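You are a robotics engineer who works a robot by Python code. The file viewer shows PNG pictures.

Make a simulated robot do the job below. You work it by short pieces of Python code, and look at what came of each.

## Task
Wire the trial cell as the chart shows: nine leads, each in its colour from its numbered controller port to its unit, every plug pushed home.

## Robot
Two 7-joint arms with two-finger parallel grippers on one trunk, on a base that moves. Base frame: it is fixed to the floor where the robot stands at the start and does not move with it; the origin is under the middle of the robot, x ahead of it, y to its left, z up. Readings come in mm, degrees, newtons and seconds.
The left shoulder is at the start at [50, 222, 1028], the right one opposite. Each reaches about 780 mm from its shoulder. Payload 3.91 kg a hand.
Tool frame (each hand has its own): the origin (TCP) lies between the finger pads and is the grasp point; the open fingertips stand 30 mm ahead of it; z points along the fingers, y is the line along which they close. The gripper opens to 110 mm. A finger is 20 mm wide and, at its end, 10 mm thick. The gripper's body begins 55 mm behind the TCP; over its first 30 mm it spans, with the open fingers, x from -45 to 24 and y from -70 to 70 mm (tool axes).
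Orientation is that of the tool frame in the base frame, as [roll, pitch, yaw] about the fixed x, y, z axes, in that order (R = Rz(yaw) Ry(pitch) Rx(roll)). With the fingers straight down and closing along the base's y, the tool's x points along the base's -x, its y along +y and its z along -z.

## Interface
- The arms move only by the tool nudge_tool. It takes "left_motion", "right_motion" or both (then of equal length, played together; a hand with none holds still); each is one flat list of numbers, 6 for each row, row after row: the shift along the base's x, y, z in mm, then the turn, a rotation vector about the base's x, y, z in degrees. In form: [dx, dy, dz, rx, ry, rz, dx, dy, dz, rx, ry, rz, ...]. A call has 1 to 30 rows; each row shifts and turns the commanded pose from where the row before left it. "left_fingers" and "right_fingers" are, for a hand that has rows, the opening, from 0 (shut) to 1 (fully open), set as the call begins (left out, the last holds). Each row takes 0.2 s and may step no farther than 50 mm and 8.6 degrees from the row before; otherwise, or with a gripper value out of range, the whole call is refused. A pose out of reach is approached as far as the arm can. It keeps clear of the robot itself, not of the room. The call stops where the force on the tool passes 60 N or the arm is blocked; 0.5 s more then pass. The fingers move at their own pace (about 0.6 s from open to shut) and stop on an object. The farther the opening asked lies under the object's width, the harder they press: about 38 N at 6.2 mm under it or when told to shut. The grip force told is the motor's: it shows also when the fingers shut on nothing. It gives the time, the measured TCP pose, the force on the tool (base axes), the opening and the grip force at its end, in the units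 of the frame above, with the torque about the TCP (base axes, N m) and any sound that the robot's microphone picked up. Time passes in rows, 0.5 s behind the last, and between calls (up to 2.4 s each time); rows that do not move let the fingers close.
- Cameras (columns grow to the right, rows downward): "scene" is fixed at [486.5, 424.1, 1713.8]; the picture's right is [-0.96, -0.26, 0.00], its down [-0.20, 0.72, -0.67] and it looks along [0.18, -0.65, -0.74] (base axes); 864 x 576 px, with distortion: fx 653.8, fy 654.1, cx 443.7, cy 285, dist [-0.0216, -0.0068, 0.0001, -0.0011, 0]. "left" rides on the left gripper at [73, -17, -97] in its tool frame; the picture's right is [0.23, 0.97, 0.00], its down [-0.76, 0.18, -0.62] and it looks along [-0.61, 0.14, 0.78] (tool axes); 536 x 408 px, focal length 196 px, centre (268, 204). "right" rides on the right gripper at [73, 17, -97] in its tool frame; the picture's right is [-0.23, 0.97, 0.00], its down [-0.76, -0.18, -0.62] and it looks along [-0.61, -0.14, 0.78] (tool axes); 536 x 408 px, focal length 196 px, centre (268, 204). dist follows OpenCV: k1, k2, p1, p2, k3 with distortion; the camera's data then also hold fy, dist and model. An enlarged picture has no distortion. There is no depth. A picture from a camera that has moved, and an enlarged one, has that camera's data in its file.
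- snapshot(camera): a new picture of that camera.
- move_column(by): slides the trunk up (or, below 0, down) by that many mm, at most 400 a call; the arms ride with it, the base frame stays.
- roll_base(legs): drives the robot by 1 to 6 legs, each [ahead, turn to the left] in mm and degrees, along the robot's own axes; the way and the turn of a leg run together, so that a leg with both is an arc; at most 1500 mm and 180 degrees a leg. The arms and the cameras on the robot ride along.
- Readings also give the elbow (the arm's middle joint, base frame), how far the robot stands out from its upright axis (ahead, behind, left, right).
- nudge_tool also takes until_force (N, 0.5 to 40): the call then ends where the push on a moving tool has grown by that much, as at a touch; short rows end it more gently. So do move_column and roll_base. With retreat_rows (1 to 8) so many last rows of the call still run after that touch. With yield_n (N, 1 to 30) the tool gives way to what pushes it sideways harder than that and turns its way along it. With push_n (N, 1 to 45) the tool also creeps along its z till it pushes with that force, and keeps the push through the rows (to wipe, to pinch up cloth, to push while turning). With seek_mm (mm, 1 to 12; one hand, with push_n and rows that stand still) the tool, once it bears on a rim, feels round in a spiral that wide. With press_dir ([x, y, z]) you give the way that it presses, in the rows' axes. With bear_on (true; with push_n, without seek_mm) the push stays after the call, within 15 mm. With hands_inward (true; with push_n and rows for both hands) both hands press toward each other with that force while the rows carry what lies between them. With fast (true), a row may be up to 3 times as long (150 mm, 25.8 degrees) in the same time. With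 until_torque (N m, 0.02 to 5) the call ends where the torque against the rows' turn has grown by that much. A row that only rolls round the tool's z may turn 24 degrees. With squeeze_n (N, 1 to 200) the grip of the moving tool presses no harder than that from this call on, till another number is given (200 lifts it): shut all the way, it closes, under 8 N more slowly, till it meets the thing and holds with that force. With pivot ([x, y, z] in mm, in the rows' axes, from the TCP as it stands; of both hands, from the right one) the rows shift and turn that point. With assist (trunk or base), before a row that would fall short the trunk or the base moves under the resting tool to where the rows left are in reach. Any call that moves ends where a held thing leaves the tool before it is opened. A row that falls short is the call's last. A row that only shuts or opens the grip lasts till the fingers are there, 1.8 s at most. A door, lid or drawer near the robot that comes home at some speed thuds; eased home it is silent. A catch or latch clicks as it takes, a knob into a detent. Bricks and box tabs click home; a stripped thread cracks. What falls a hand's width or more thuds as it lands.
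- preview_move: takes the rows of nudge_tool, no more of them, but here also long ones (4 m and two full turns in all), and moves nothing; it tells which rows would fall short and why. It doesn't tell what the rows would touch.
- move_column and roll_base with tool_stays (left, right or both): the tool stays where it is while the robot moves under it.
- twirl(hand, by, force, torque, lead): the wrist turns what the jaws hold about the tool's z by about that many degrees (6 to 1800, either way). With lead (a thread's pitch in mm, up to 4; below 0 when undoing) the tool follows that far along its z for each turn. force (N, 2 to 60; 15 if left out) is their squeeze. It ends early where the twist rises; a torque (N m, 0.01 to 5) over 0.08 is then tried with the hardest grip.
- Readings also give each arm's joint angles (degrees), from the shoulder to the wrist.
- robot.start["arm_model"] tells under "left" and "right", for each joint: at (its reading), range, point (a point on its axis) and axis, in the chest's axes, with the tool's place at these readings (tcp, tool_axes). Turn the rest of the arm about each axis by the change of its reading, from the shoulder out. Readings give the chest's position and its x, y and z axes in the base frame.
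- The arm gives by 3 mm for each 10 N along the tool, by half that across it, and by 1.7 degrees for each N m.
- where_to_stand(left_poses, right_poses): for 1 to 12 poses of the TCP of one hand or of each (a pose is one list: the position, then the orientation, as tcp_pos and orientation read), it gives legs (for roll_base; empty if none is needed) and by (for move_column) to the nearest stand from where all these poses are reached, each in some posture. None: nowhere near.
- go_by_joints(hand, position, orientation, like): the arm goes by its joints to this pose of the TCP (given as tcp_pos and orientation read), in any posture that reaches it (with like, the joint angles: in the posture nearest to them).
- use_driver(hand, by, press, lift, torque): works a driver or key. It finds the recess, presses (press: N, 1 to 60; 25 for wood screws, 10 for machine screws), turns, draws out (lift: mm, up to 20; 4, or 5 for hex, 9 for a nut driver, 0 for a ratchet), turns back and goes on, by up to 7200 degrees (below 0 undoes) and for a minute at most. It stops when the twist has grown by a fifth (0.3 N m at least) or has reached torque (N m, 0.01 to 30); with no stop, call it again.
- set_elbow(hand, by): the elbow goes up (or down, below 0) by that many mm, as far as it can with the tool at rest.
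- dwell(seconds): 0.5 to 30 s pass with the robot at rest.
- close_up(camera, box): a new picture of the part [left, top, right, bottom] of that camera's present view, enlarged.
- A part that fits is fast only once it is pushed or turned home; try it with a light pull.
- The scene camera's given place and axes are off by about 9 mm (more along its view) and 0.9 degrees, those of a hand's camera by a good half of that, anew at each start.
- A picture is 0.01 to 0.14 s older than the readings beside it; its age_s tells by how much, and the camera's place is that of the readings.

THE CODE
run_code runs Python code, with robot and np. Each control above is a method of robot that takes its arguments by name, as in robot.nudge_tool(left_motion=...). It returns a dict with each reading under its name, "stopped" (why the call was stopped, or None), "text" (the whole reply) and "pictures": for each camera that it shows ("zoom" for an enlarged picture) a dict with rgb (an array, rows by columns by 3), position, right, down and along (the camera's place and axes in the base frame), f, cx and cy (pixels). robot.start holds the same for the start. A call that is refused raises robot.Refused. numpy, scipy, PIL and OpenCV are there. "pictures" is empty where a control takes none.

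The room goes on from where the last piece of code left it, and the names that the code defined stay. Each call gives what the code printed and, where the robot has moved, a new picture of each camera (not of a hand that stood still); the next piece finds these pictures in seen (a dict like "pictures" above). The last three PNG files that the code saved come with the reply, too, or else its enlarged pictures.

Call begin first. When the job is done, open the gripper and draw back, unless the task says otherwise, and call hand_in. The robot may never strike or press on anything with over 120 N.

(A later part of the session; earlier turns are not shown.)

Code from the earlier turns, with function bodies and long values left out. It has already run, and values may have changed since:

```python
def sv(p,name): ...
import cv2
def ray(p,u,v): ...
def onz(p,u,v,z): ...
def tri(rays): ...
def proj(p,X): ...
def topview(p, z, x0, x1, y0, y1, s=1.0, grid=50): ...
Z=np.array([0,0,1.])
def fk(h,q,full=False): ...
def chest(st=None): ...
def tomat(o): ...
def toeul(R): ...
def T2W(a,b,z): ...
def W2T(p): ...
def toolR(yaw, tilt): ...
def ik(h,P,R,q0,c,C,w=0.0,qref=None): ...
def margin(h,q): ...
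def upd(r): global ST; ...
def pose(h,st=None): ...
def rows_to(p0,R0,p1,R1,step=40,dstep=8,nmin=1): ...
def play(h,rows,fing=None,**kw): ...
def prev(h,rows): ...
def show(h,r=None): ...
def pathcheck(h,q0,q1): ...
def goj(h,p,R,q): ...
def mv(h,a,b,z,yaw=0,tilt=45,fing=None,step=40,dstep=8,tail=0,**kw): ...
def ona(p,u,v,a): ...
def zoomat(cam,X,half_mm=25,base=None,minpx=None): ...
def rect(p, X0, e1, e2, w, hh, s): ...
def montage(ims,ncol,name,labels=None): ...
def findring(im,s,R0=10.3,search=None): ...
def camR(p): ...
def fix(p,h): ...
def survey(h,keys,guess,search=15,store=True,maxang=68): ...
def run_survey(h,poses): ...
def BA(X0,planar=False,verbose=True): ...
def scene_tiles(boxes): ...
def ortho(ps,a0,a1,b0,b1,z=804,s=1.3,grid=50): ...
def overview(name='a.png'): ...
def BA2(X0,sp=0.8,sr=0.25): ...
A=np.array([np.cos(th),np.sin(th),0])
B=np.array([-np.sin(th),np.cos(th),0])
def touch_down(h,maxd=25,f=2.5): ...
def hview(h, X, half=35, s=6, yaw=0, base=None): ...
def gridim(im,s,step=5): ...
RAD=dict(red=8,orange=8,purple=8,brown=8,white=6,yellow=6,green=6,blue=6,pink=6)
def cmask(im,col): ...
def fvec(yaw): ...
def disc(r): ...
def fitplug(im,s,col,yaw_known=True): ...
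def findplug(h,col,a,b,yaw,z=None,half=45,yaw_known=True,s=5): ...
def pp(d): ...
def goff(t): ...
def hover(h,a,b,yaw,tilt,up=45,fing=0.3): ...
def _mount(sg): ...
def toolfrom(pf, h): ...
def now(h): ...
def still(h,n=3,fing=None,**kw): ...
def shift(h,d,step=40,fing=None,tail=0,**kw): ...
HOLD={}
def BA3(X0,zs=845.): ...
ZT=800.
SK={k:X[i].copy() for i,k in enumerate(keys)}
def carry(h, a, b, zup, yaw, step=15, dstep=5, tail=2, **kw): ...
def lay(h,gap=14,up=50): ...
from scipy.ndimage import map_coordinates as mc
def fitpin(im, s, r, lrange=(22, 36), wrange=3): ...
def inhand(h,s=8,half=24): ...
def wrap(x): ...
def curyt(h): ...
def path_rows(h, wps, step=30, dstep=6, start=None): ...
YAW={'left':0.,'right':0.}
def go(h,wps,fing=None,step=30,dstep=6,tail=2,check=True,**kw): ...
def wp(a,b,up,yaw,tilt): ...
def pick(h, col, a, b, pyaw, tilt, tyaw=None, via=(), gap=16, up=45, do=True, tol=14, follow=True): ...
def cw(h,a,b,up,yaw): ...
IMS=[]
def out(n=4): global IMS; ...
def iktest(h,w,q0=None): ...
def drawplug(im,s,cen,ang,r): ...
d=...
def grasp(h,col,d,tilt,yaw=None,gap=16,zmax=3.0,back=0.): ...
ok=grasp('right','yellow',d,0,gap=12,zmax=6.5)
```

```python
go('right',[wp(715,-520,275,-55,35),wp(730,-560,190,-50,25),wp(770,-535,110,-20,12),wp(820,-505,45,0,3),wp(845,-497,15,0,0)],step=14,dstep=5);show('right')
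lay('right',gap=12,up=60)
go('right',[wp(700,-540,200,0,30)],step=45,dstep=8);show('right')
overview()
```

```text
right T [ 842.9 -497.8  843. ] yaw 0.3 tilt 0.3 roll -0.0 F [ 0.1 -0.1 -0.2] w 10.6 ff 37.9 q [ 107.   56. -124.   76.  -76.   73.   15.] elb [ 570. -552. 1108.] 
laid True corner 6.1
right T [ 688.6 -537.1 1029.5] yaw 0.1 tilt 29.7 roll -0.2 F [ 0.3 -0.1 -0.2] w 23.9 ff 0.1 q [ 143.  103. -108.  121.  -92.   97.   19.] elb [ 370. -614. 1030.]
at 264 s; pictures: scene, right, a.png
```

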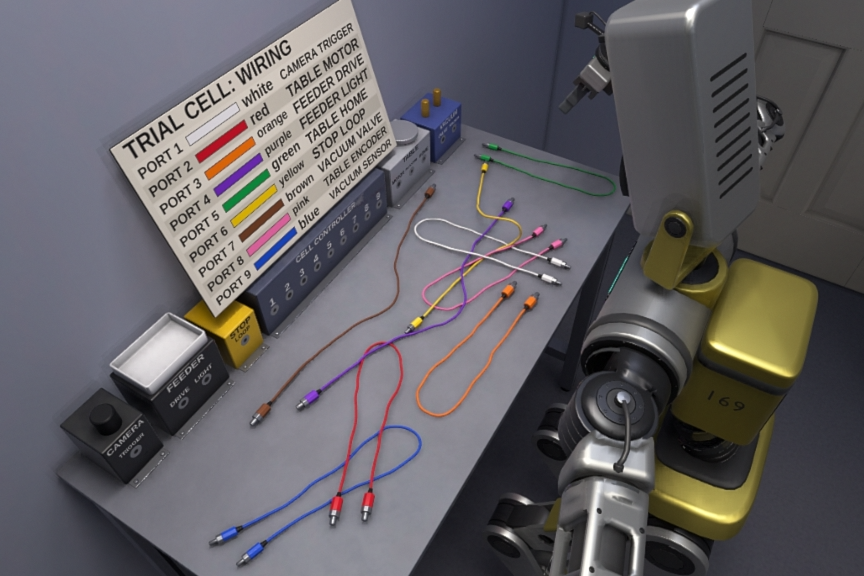

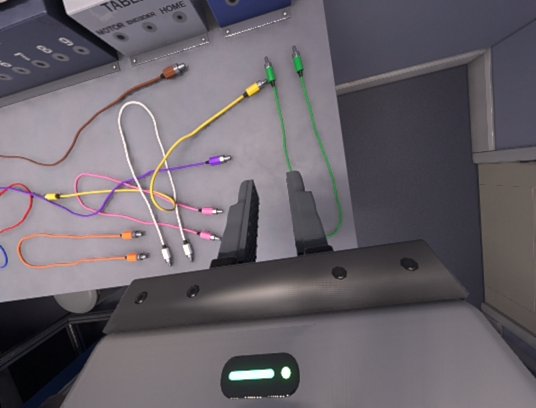

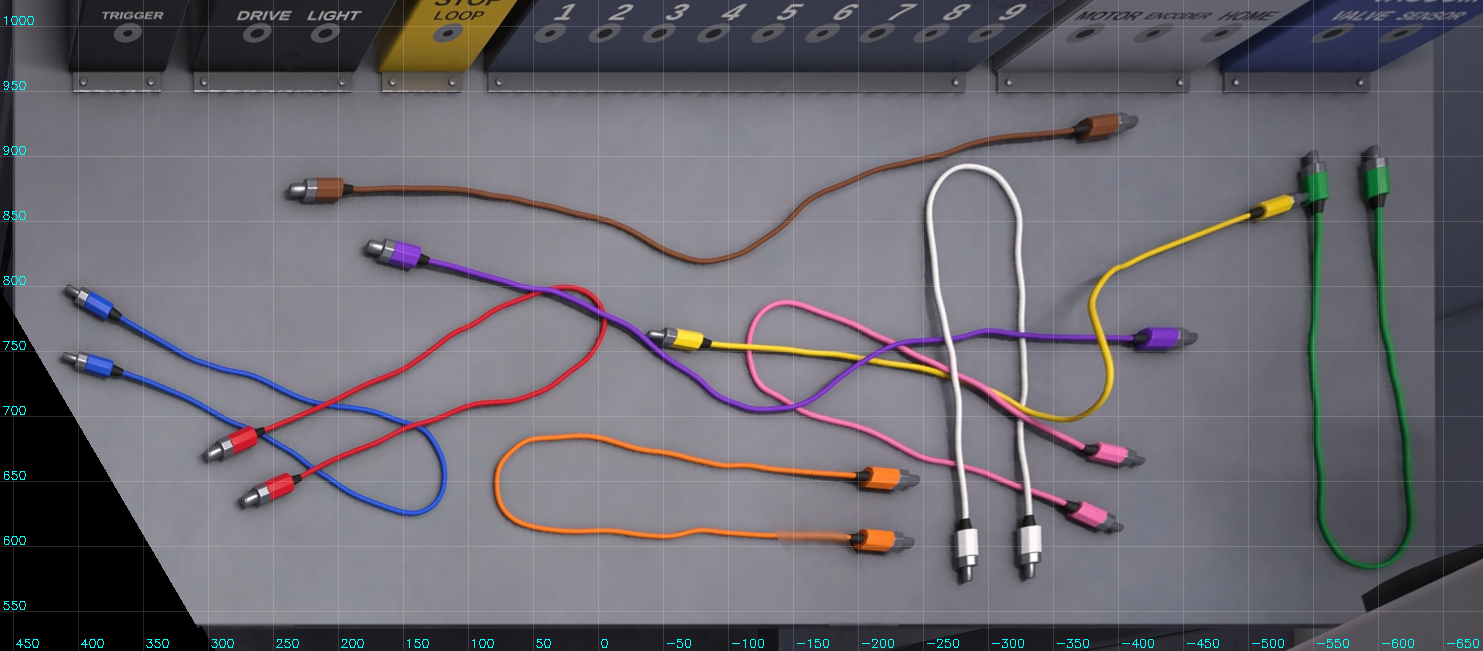

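```python
try:
    d=pick('right','white',602,-282,180,0,tyaw=180,via=[wp(680,-420,150,60,0),wp(630,-320,110,150,0)],gap=14,up=45,do=False);show('right')
finally:
    out()
```

```text
{'a': 644.0, 'b': -261.1, 'z': 806.0, 'yaw': -167.0, 'wid': 20.0, 'len': 19.1}
Traceback (most recent call last):
  File "code43", line 3, in <module>
    d=pick('right','white',602,-282,180,0,tyaw=180,via=[wp(680,-420,150,60,0),wp(630,-320,110,150,0)],gap=14,up=45,do=False);show('right')
  File "code32", line 41, in pick
    if np.hypot(d['a']-a,d['b']-b)>tol or abs(wrap(d['yaw']-pyaw))>20 or abs(d['wid']-2*RAD[col]-1)>2.2 or abs(d['len']-21)>3.5: raise RuntimeError('doubtful')
                                                                                                                                 ^^^^^^^^^^^^^^^^^^^^^^^^^^^^^^
RuntimeError: doubtful
at 270 s; pictures: scene, right, b.png
```

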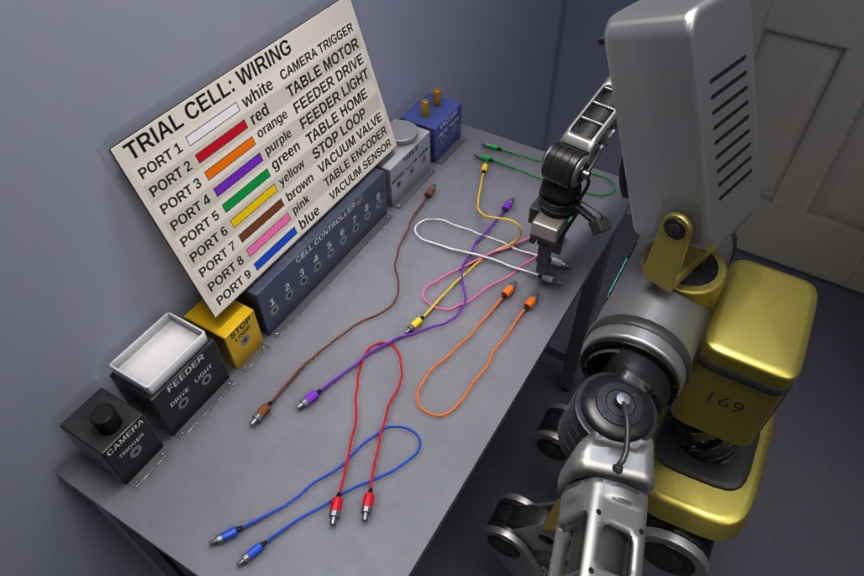

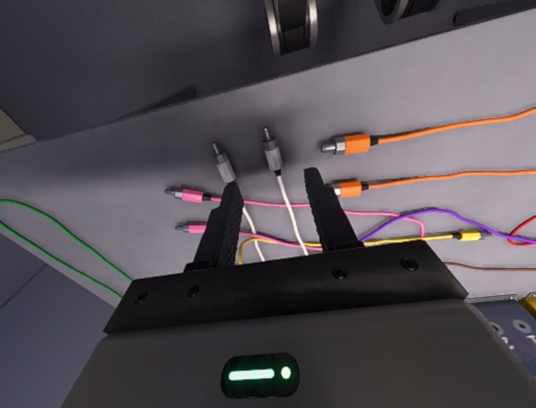

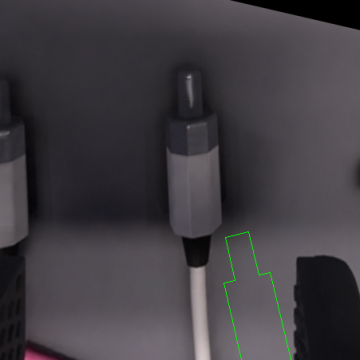

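```python
def fitedge(im,s,r,amax=24,search=14):
    g=np.log(cv2.GaussianBlur(im.astype(np.float32),(0,0),0.25*s).mean(2)+8)
    gx=cv2.Sobel(g,cv2.CV_32F,1,0)/8*s;gy=cv2.Sobel(g,cv2.CV_32F,0,1)/8*s
    pr=3 if r<7 else 4.5;rb=r+0.35;best=None;c0=(im.shape[0]-1)/2
    dark=-g
    U,V=np.meshgrid(np.arange(-search,search,0.25)*s+c0,np.arange(-search,search,0.25)*s+c0)
    for a in np.radians(np.arange(-amax,amax+.1,1.5)):
        f=np.array([-np.sin(a),-np.cos(a)]);w_=np.array([np.cos(a),-np.sin(a)])
        Gs=np.minimum(np.abs(gx*w_[0]+gy*w_[1]),0.25).astype(np.float32);Gl=np.minimum(np.abs(gx*f[0]+gy*f[1]),0.25).astype(np.float32)
        def S_(I,l,w):
            o=s*(l*f+w*w_);return cv2.remap(I,(U+o[0]).astype(np.float32),(V+o[1]).astype(np.float32),cv2.INTER_LINEAR)
        sc_=sum(S_(Gs,l,w) for l in range(-8,17,3) for w in(-rb,rb))/18+0.6*sum(S_(Gs,l,w) for l in (21,23,25,27) for w in(-pr,pr))/8
        sc_+=0.4*sum(S_(Gs,l,w) for l in (-21,-23,-25) for w in(-2,2))/6+0.5*sum(S_(Gl,l,w) for l in(-10,10) for w in(-r/2,0,r/2))/6
        sc_+=0.1*np.minimum(sum(S_(g,l,w) for l in(-5,0,5) for w in(-2,2))/6-sum(S_(g,l,w) for l in(-13,-15,-17) for w in(-1,1))/6,1.0)
        i=np.unravel_index(np.argmax(sc_),sc_.shape)
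        if best is None or sc_[i]>best[0]: best=(sc_[i],np.array([U[i],V[i]]),a)
    return best[1],best[2],2*r+1,21.
_fitplug0=fitplug
def fitplug(im,s,col,yaw_known=True):
    return fitedge(im,s,RAD[col]) if (col=='white' or USE_EDGE) else _fitplug0(im,s,col,yaw_known)
USE_EDGE=False
d,im=findplug('right','white',602,-282,180);print(pp(d));IMS.append(im);out()
```

```text
{'a': 606.0, 'b': -278.2, 'z': 806.0, 'yaw': -177.0, 'wid': 13.0, 'len': 21.0}
at 270 s; pictures: b.png
```

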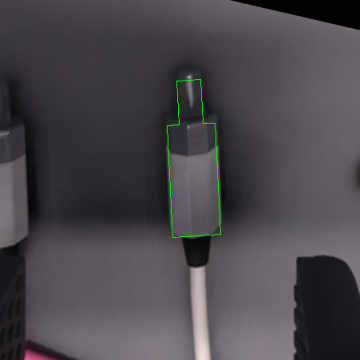

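```python
for w in [wp(832,60,0,70,30),wp(832,60,0,90,30),wp(874,215,0,90,30),wp(765,-290,0,-90,40),wp(935,-180,40,0,35)]: iktest('left',w,np.array([80,40,-86,100,-130,90,100.]) if w[3]>0 else np.array([80,0,-86,60,-100,70,0.]))
ok=grasp('right','white',d,0,yaw=183,gap=14);print(ok)
YAW['right']=183
if ok:
    shift('right',[0,0,30],10,tail=1)
    go('right',[wp(660,-280,140,165,0),wp(760,-260,270,130,10),wp(820,-140,340,95,30),wp(830,-20,300,80,35)],step=16,dstep=5);show('right')
```

```text
[828.  50. 831.  70.  30.] e 0.0 [  76.   20.  -84.   87. -125.  111.  131.]
[832.  49. 831.  90.  30.] e 0.0 [  77.   16.  -85.   76. -119.  114.  146.]
[874. 204. 831.  90.  30.] e 0.0 [  77.   32.  -83.   72. -124.  105.  126.]
[ 765. -276.  829.  -90.   40.] e 0.0 [ 70.   1. -82.  77. -98.  54. -21.]
[ 923. -180.  870.    0.   35.] e 0.0 [  83.   -7.  -88.   59. -130.   75.   69.]
touch True corner above table -0.1
right T [ 606.1 -280.1  830.5] yaw -177.0 tilt -0.2 roll 0.0 F [ 0.2 -0.7  0.2] w 11.4 ff 37.9 q [ 107.   55. -122.  143.  -99.   72.  -96.] elb [ 573. -551. 1114.] 
True
right T [ 829.   -34.7 1129.6] yaw 79.6 tilt 35.4 roll 0.2 F [-0.4 -0.6 -0.1] w 11.4 ff 37.7 q [ 127.   13. -107.   70.  -38.   64.  -28.] elb [ 632. -364. 1241.]
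at 286 s; pictures: scene, right
```

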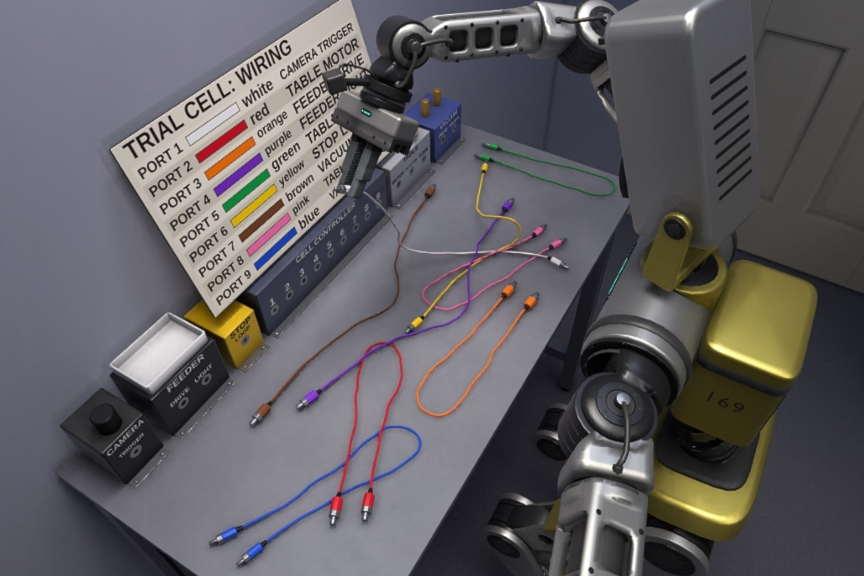

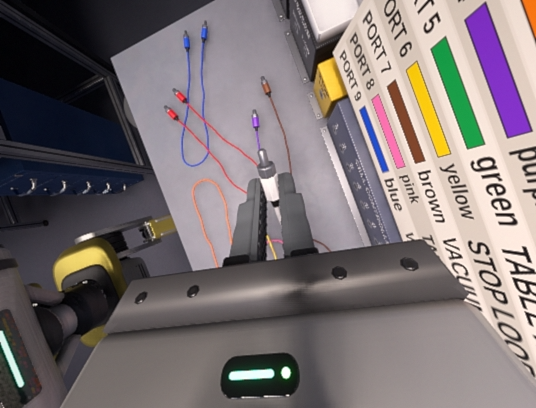

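```python
for t in (0,10,15,20): q=iktest('right',wp(830,62,0,85,t),np.array([86,-10,-98,50,-84,53,-10.]))
go('right',[wp(828,50,220,85,35),wp(828,85,110,85,28),wp(830,70,20,85,18)],step=14,dstep=5);show('right')
HOLD['right']['tilt']=18
lay('right',gap=12,up=60)
go('right',[wp(750,-200,200,30,30),wp(700,-540,200,0,30)],step=45,dstep=8);show('right')
overview()
```

```text
[830.  61. 830.  85.   0.] e 11.8 [ 84. -22. -90.  35. -95.  85. -27.]
[829.  56. 831.  85.  10.] e 0.0 [  88.  -16. -100.   44.  -80.   73.  -25.]
[829.  54. 832.  85.  15.] e 0.0 [ 88. -11. -99.  51. -80.  68. -24.]
[829.  54. 832.  85.  20.] e 0.0 [ 87.  -7. -98.  56. -80.  63. -23.]
right T [827.2  63.1 851.2] yaw 85.0 tilt 17.7 roll -0.6 F [ 0.3 -0.1 -0.2] w 11.4 ff 37.9 q [ 101.  -15. -121.   52.  -50.   56.  -30.] elb [ 668. -222. 1114.] 
laid True corner 0.9
right T [ 689.2 -538.9 1027.2] yaw -0.0 tilt 30.2 roll 0.1 F [-0.5  0.3 -0.8] w 24.3 ff 0.1 q [ 145.  103. -110.  121.  -93.   97.   19.] elb [ 370. -613. 1023.]
at 302 s; pictures: scene, right, a.png
```

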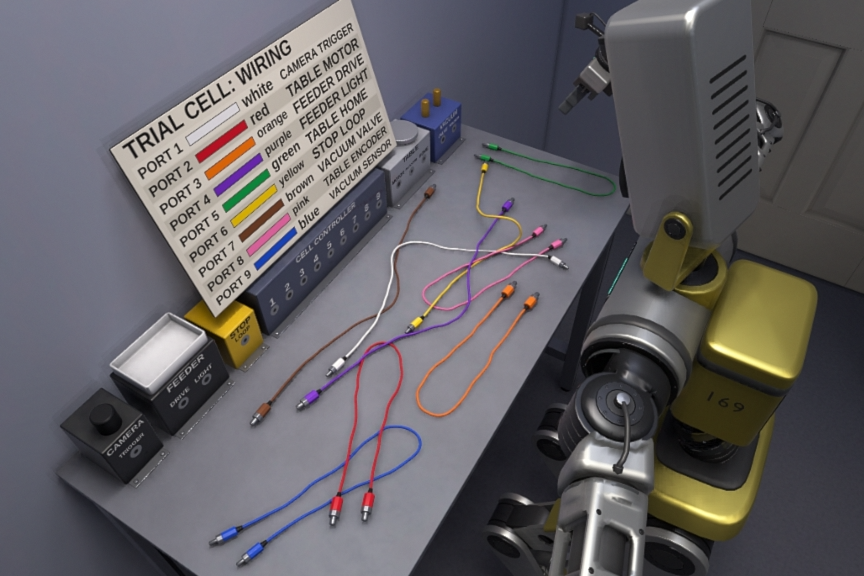

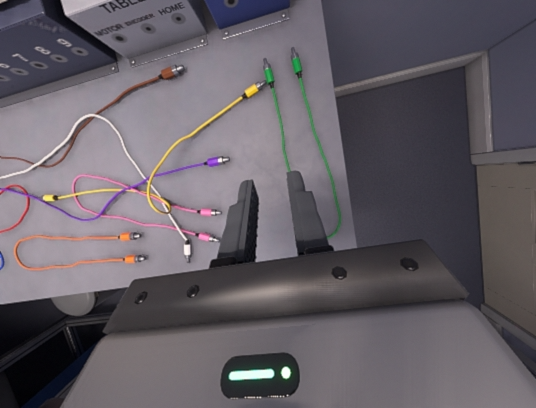

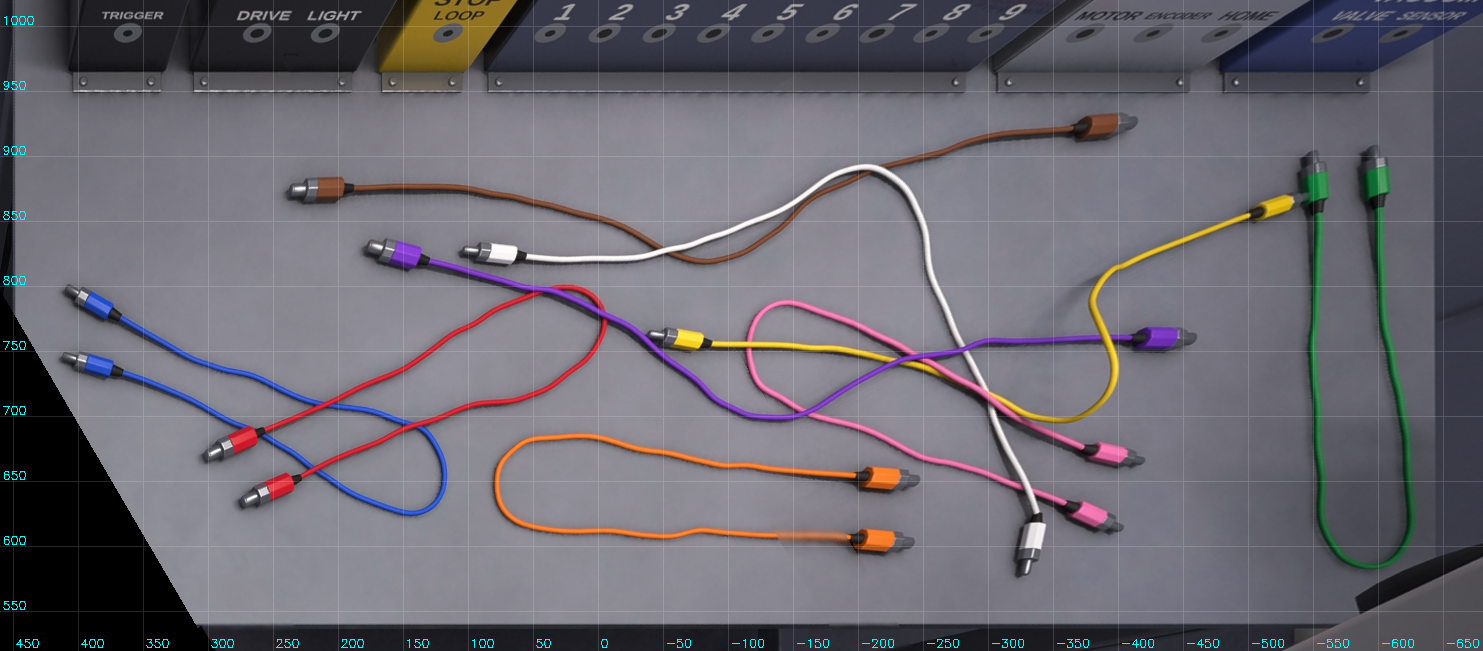

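```python
try:
    d=pick('left','purple',825,150,77,0,tyaw=-103,via=[wp(760,330,150,-30,15)],gap=12,up=50)
    go('left',[wp(828,200,12,-100,0),wp(832,268,12,-97,0)],step=5,dstep=4);show('left')
    ps=scene_tiles([[440,170,584,266]]);IMS.append(ortho(ps,620,900,-560,-200,804,2.0))
finally:
    out()
```

```text
{'a': 823.8, 'b': 151.3, 'z': 807.5, 'yaw': 75.2, 'wid': 15.9, 'len': 23.1}
touch True corner above table 0.3
left T [824.9 151.1 830.2] yaw -104.8 tilt -0.1 roll 0.1 F [-0.2 -0.3 -0.4] w 13.9 ff 38.1 q [ 80.  46. -86.  89. -96.  87. -63.] elb [ 597.  330. 1038.] 
left T [833.7 269.2 842.3] yaw -97.0 tilt 0.0 roll 0.0 F [-1.1 -0.2  0. ] w 13.9 ff 38.1 q [ 81.  56. -84.  80. -95.  88. -74.] elb [ 561.  362. 1046.]
at 318 s; pictures: scene, left, b.png
```

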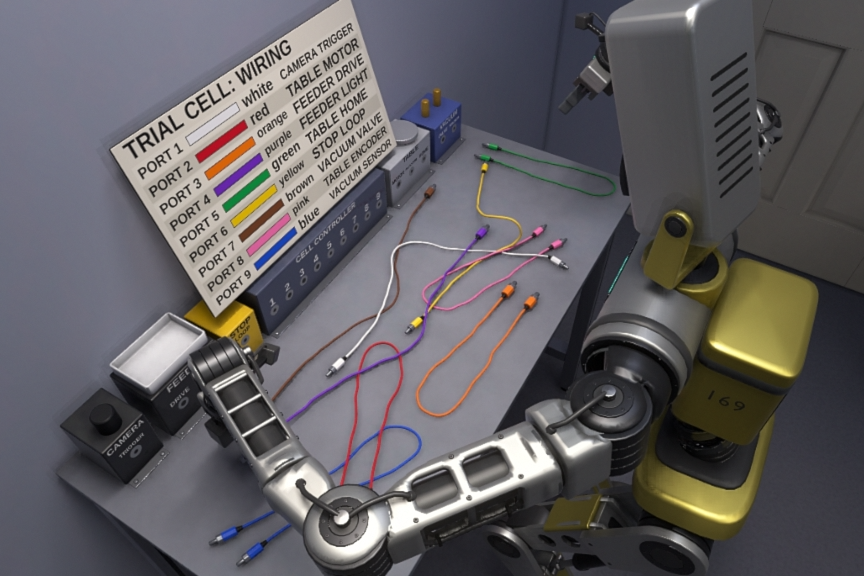

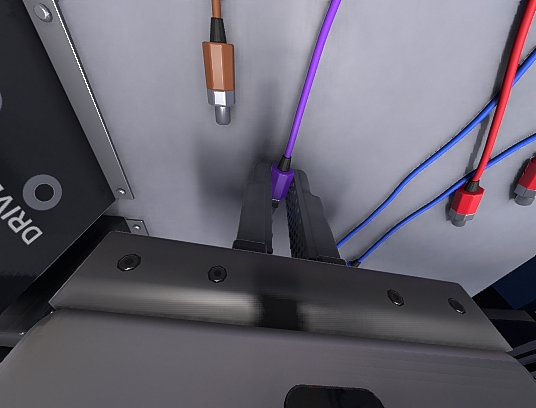

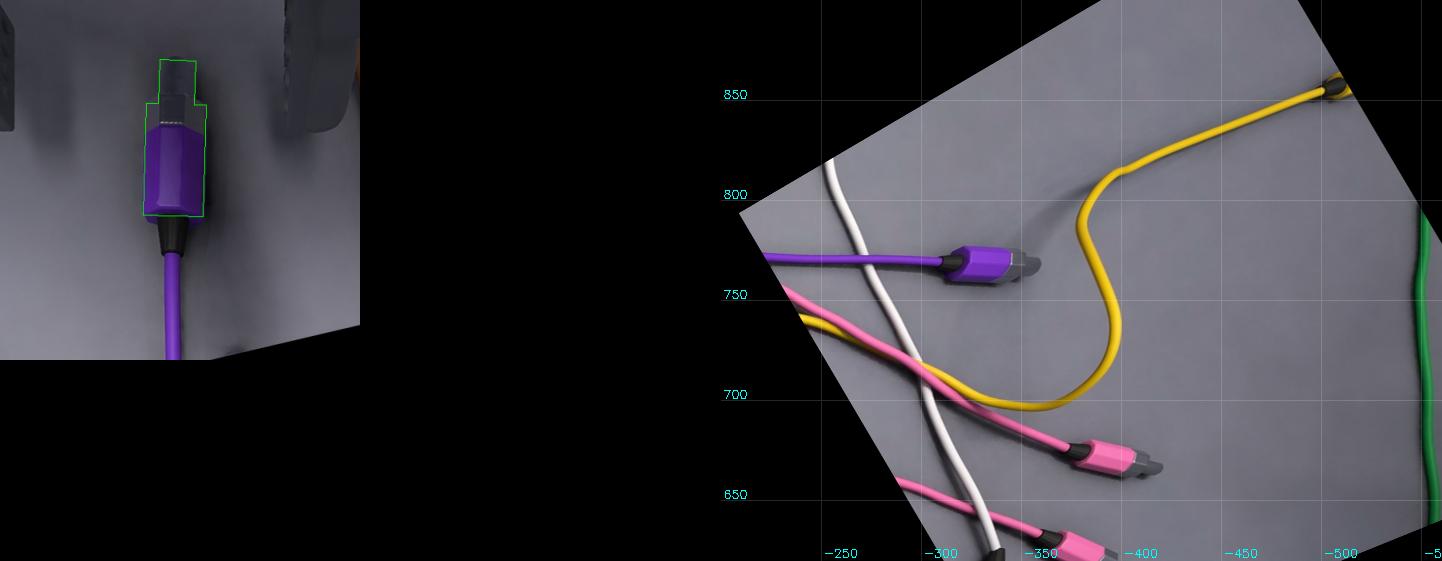

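```python
go('left',[wp(800,225,180,-97,5),wp(750,175,330,-90,15),wp(690,290,330,-85,15)],step=10,dstep=4);show('left')
```

```text
left T [ 687.   297.1 1162.6] yaw -85.2 tilt 15.0 roll -0.0 F [0.4 0.1 0. ] w 13.8 ff 38.3 q [ 155.   66. -122.   84.  -53.  115.  -62.] elb [ 445.  393. 1190.]
at 329 s; pictures: scene, left
```

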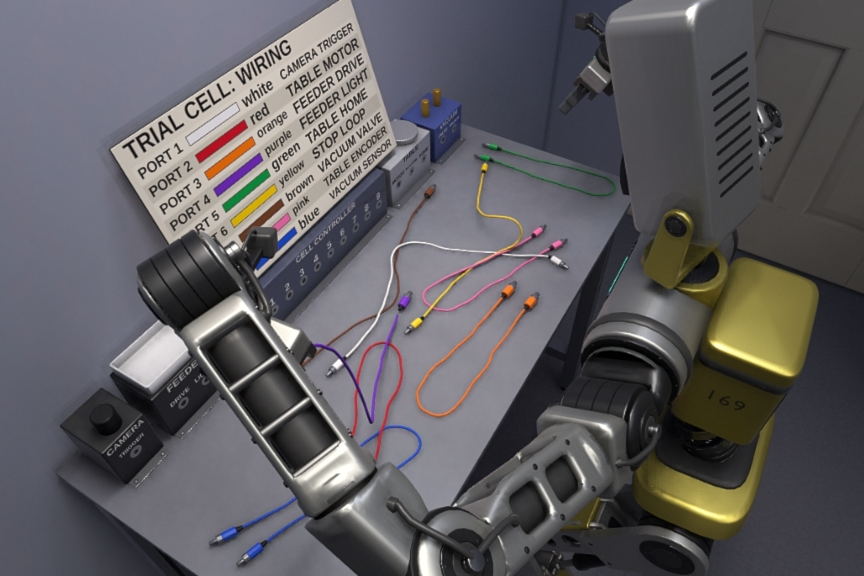

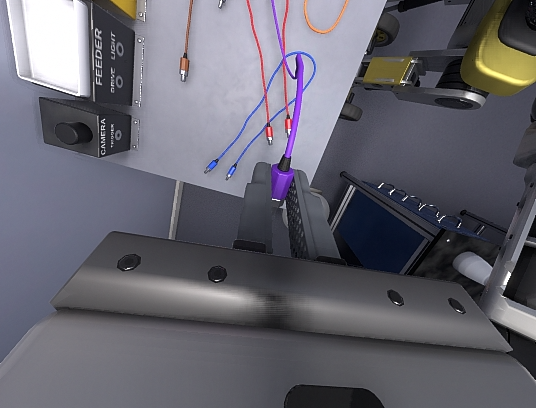

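```python
go('left',[wp(750,320,190,-95,8),wp(815,335,70,-105,0),wp(835,330,15,-110,0)],step=12,dstep=4);show('left')
lay('left',gap=12,up=60)
go('left',[wp(760,400,170,-40,10),wp(650,520,180,0,30)],step=45,dstep=8);show('left')
overview()
```

```text
left T [837.5 333.4 845. ] yaw -109.7 tilt 0.1 roll -0.1 F [ 1.   1.3 -0.9] w 13.8 ff 37.4 q [ 105.   55. -123.   70.  -74.   74. -100.] elb [ 562.  364. 1109.] 
laid True corner 1.2
left T [ 636.1  518.6 1013.9] yaw -0.0 tilt 29.9 roll -0.3 F [-0.9  0.1 -0.1] w 27.4 ff 0.0 q [ 141.  108. -101.   91.  -96.   99.  -18.] elb [ 333.  412. 1010.]
at 346 s; pictures: scene, left, a.png
```

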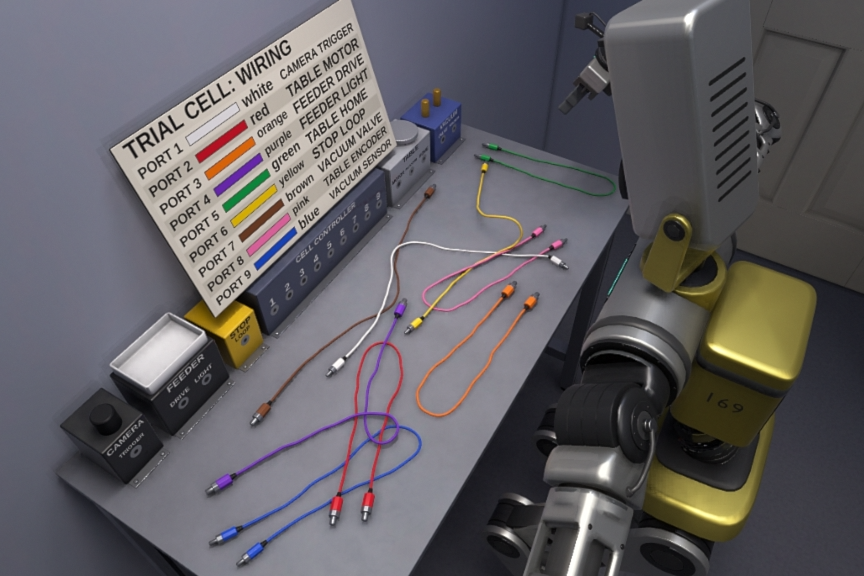

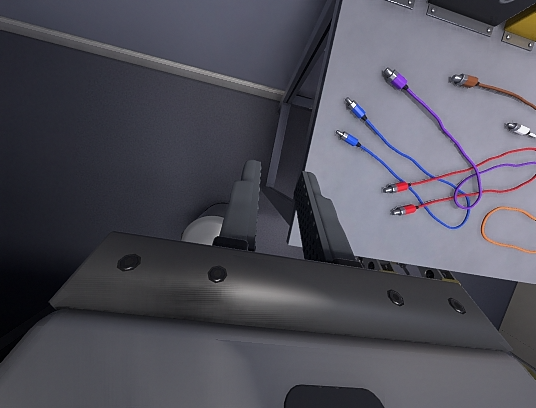

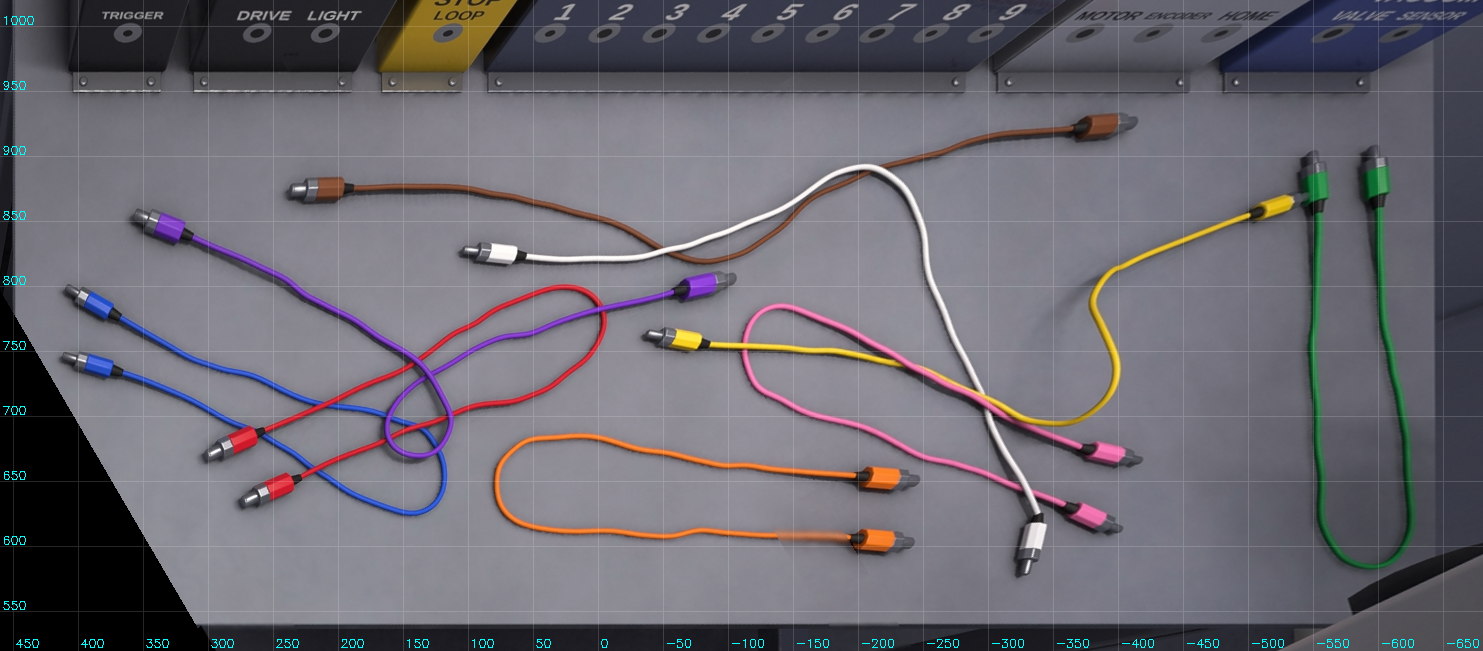

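```python
try:
    d=pick('right','yellow',860,-519,-70,15,via=[wp(780,-520,130,-40,20)],gap=12)
    go('right',[wp(830,-490,110,-45,15),wp(800,-380,240,0,25),wp(770,-220,230,55,30),wp(735,-90,110,90,25),wp(716,-45,18,97,15)],step=14,dstep=5);show('right')
    lay('right',gap=12,up=60)
    go('right',[wp(720,-250,200,30,30),wp(700,-540,200,0,30)],step=45,dstep=8);show('right')
    overview()
finally:
    out()
```

```text
{'a': 859.7, 'b': -513.9, 'z': 806.0, 'yaw': -71.9, 'wid': 12.5, 'len': 20.1}
touch True corner above table -0.2
right T [ 858.4 -506.   831.3] yaw -72.0 tilt 15.0 roll 0.1 F [-0.   0.5 -0.2] w 10.8 ff 38.1 q [ 104.   53. -124.   79.  -93.   72.   99.] elb [ 584. -542. 1111.] 
right T [718.6 -52.7 849. ] yaw 96.5 tilt 15.2 roll -0.2 F [-0.5 -0.2  0.5] w 10.8 ff 38.0 q [ 100.   15. -108.  102.  -80.   58.  -14.] elb [ 679. -374. 1116.] 
laid True corner 0.7
right T [ 691.1 -543.2 1031.2] yaw 0.1 tilt 30.1 roll 0.2 F [ 0.2  0.5 -0.2] w 23.7 ff 0.0 q [131. 102. -97. 120. -91.  94.  18.] elb [ 365. -612. 1037.]
at 378 s; pictures: scene, right, a.png, b.png
```

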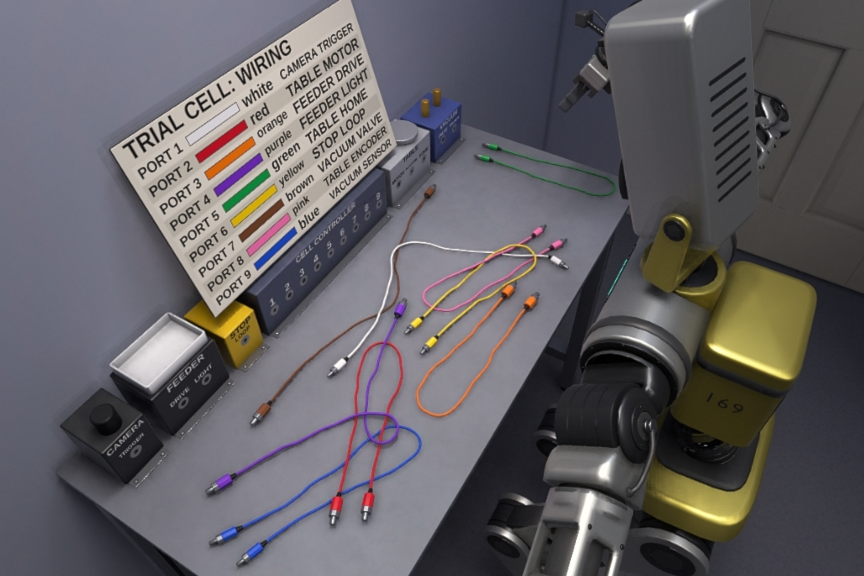

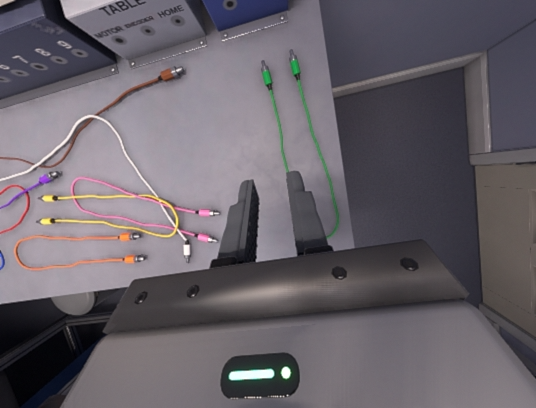

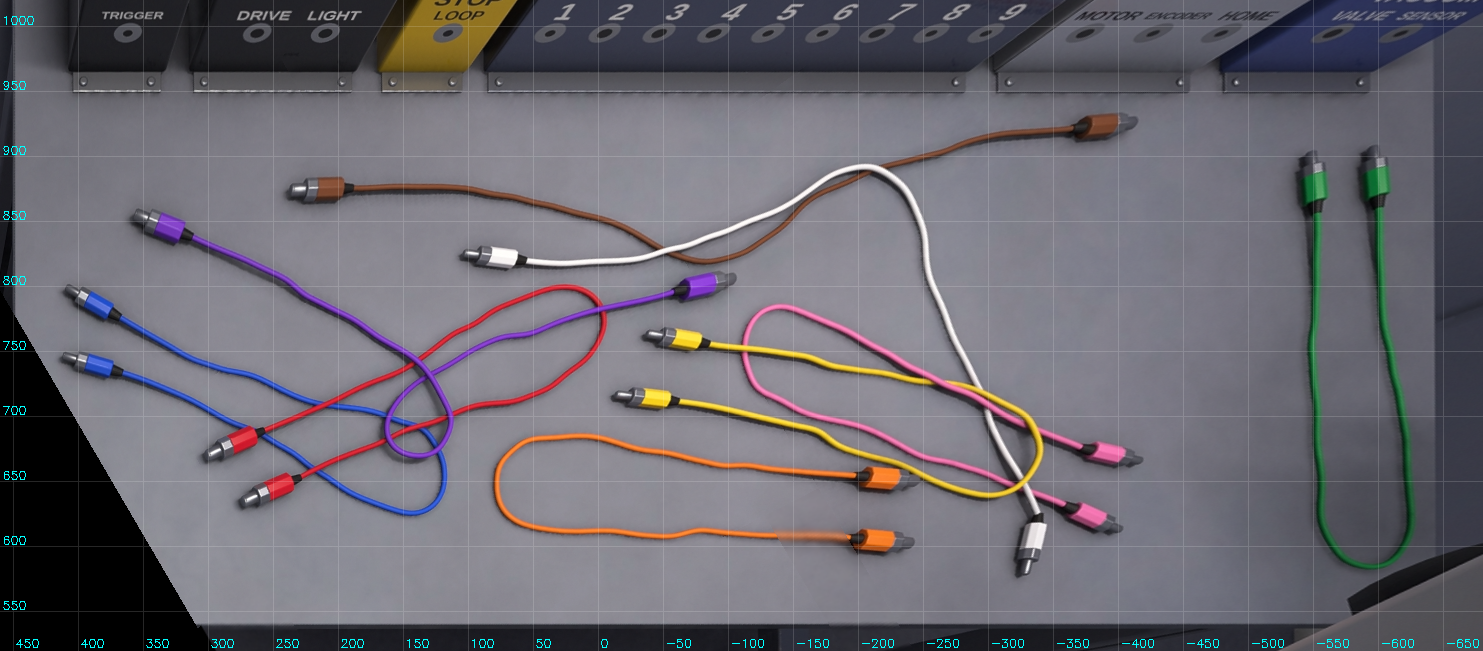

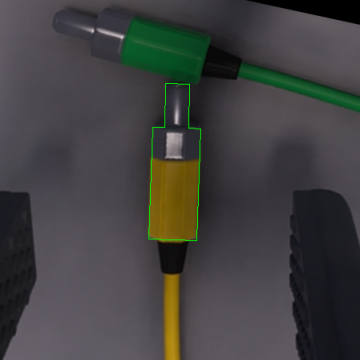

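```python
def fitpin(im,s,r,lrange=(22,36),wrange=3):
    g=cv2.GaussianBlur(im.astype(np.float32),(0,0),0.12*s).mean(2)
    gx=np.abs(cv2.Sobel(g,cv2.CV_32F,1,0))/8*s;gy=np.abs(cv2.Sobel(g,cv2.CV_32F,0,1))/8*s
    gx=np.sqrt(np.minimum(gx,60));gy=np.sqrt(np.minimum(gy,60))
    pr=3.0 if r<7 else 4.5;c=(im.shape[0]-1)/2
    Ls=np.arange(lrange[0],lrange[1],0.1);Ws=np.arange(-wrange,wrange,0.1)
    Lg,Wg=np.meshgrid(Ls,Ws,indexing='ij')
    def S_(I,l,w): return mc(I,[c-(Lg+l)*s,c+(Wg+w)*s],order=1,mode='nearest')
    side=sum(S_(gx,l,w) for l in np.arange(-9.5,-1.4,1) for w in(-pr,pr))/18
    tip=sum(S_(gy,0,w) for w in np.linspace(-0.35*pr,0.35*pr,5))/5
    above=sum(S_(gx,l,w) for l in (1.,2.,3.) for w in(-pr,pr))/6+sum(S_(gy,l,w) for l in (0.8,1.5) for w in (-1,0,1))/6
    sh=sum(S_(gy,-11,w) for w in (-pr-1.3,pr+1.3))/2
    sc_=1.5*side+tip-0.5*above+0.3*sh
    i=np.unravel_index(np.argmax(sc_),sc_.shape)
    return Lg[i],Wg[i],side[i],tip[i]
try:
    d=pick('right','brown',922,-383,-80,45,tyaw=-50,via=[wp(850,-420,130,-35,40)],gap=20,follow=False,up=40)
    go('right',[cw('right',895,-420,40,-40)],step=8)
    IMS.append(inhand('right'))
finally:
    out()
```

```text
{'a': 922.3, 'b': -378.1, 'z': 807.5, 'yaw': -84.8, 'wid': 15.4, 'len': 20.5}
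touch True corner above table 0.4
right T [ 911.9 -369.5  829. ] yaw -50.2 tilt 45.2 roll -0.2 F [-0.9 -0.6  1.9] w 13.5 ff 37.6 q [  92.   34. -115.   86. -131.   82.  116.] elb [ 652. -463. 1078.] 
in hand: body ahead 22.0 (plan 15.6) lat 0.1 dz 21.4 edges 7.3 4.5
at 390 s; pictures: scene, right, b.png
```

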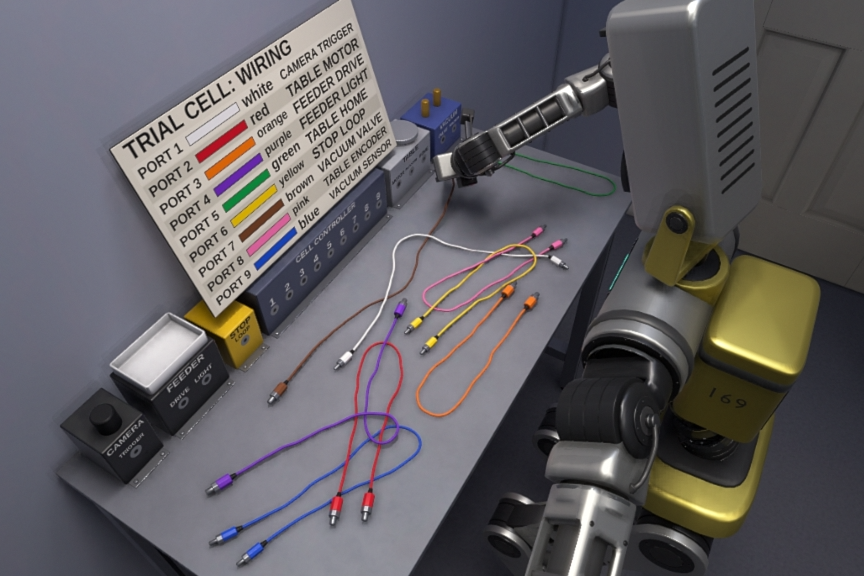

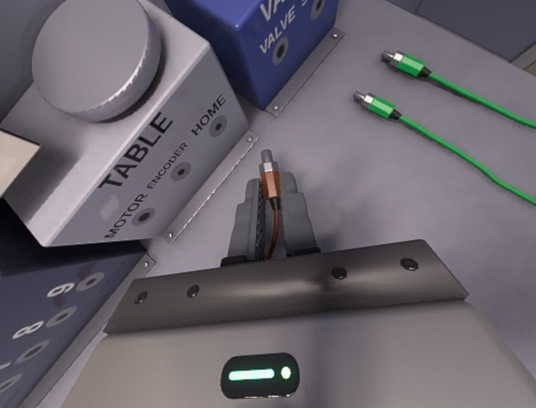

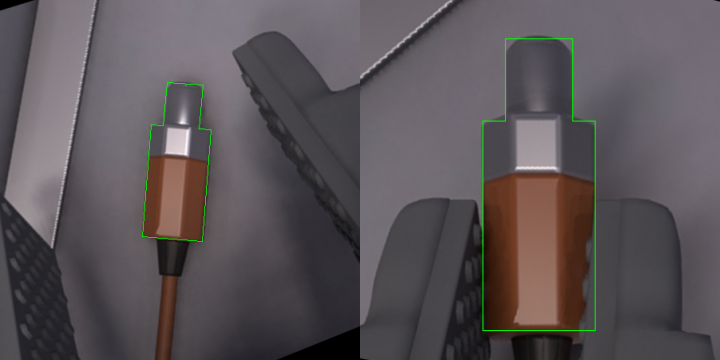

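```python
AF=965.85
def tipview(h,key,s=8,half=26,ahead=0):
    # top view on the sockets' level; returns tip and socket in table axes
    H=HOLD[h];base=fix(robot.snapshot(camera=h)['pictures'][h],h);p,R=toolfrom(base,h)
    tip=p+R@H['tip'];X=tip+(8)*A
    im,zf=hview(h,X,half,s,0,base)
    l,w,e1,e2=fitpin(im,s,RAD[H['col']],(-11,-5),2.0)
    tip2=W2T(X+l*A-w*B)
    S0=T2W(AF,SK[key][1],845.)
    fi=rect(zf,S0,-B,Z,16,16,6)
    return tip2,W2T(tip),im,fi,zf,(e1,e2)
def sockview(h,key):
    base=fix(robot.snapshot(camera=h)['pictures'][h],h)
    S0=T2W(AF,SK[key][1],845.);zf=fix(zoomat(h,S0,24,base),h)
    fi=rect(zf,S0,-B,Z,16,16,6);u,v,rad,score=findring(fi,6,search=6)
    P=S0+(u/6-16)*(-B)+(16-v/6)*Z
    o=zf['position'];Q=o+(P-o)*(845-o[2])/(P-o)[2]
    cv2.circle(fi,(int(round(u)),int(round(v))),int(rad*6),(0,255,0),1)
    return W2T(P),W2T(Q),rad,score,fi,zf
def prepose(h,key,gap=24,dz=0.,db=0.):
    H=HOLD[h];R=toolR(0,H['tilt']);p=T2W(AF-gap,SK[key][1]+db,845+dz)-R@H['tip']
    return [*W2T(p),0,H['tilt']]
try:
    go('right',[cw('right',885,-455,20,-40)],step=8);lay('right',gap=14,up=40)
    d=pick('right','brown',890,-459,-43,40,gap=12,up=40)
    IMS.append(inhand('right'))
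    w=prepose('right','vv')
    go('right',[cw('right',895,-500,55,-15),w],step=8,dstep=4,tail=4);show('right')
    P,Q,rad,score,fi,zf=sockview('right','vv');print(P,Q,rad,score);IMS.append(fi)
    t2,t1,im,_,zf,e=tipview('right','vv');print(t2,t1,e);IMS.append(im)
finally:
    out()
```

```text
laid True corner 0.8
{'a': 888.5, 'b': -461.1, 'z': 807.5, 'yaw': -84.2, 'wid': 15.1, 'len': 20.3}
Traceback (most recent call last):
  File "code52", line 26, in <module>
    d=pick('right','brown',890,-459,-43,40,gap=12,up=40)
  File "code32", line 41, in pick
    if np.hypot(d['a']-a,d['b']-b)>tol or abs(wrap(d['yaw']-pyaw))>20 or abs(d['wid']-2*RAD[col]-1)>2.2 or abs(d['len']-21)>3.5: raise RuntimeError('doubtful')
                                                                                                                                 ^^^^^^^^^^^^^^^^^^^^^^^^^^^^^^
RuntimeError: doubtful
at 399 s; pictures: scene, right, b.png
```

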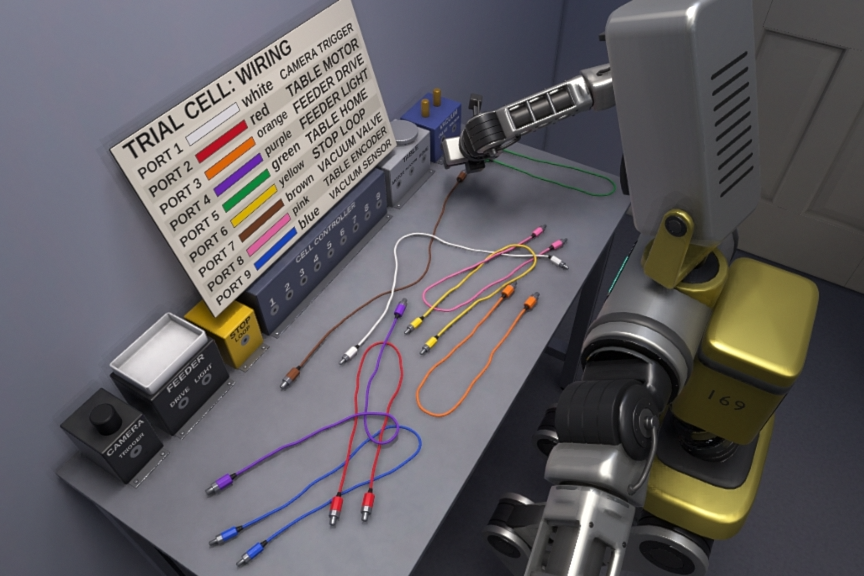

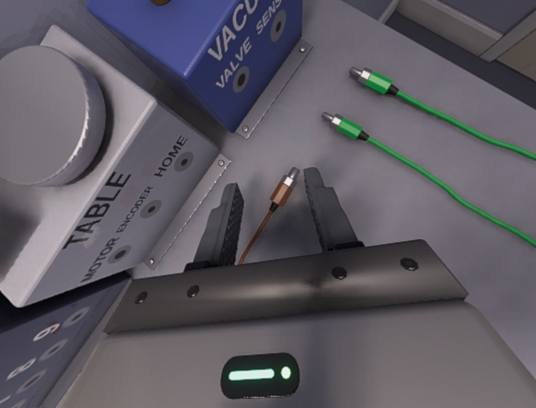

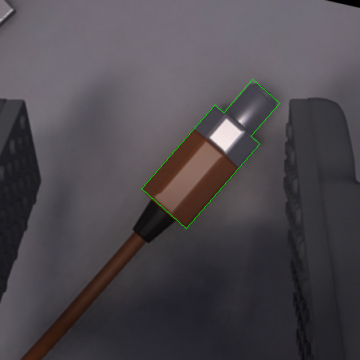

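```python
try:
    d=pick('right','brown',888.5,-461,-84,35,tyaw=-78,gap=12,up=40,follow=False)
    IMS.append(inhand('right'))
    w=prepose('right','vv')
    go('right',[cw('right',880,-480,50,-50),cw('right',890,-505,50,-10),w],step=8,dstep=4,tail=4);show('right')
    P,Q,rad,score,fi,zf=sockview('right','vv');print(P,Q,rad,score);IMS.append(fi)
    t2,t1,im,_,zf,e=tipview('right','vv');print(t2,t1,e);IMS.append(im)
finally:
    out()
```

```text
{'a': 888.8, 'b': -459.8, 'z': 807.5, 'yaw': -84.1, 'wid': 15.0, 'len': 20.1}
touch True corner above table 0.3
right T [ 885.6 -448.5  829.8] yaw -78.2 tilt 34.8 roll 0.2 F [-0.4 -0.1  0.8] w 13.8 ff 38.1 q [  91.   40. -109.   77. -116.   89.  120.] elb [ 634. -489. 1073.] 
in hand: body ahead 12.7 (plan 12.3) lat -0.2 dz 23.1 edges 5.2 7.7
right T [ 901.1 -516.3  867.1] yaw 0.0 tilt 35.1 roll 0.0 F [-0.4  0.2 -0.2] w 13.7 ff 38.1 q [  97.   69. -109.   88. -102.   45.   27.] elb [ 517. -587. 1084.] 
[ 965.9 -513.8  846.4] [ 966.4 -513.7  845. ] 4.871375988427403 11.649157
[ 942.7 -514.4  845.1] [ 942.7 -514.2  845.1] (np.float32(7.2291737), np.float32(7.745967))
at 413 s; pictures: scene, right, b.png
```

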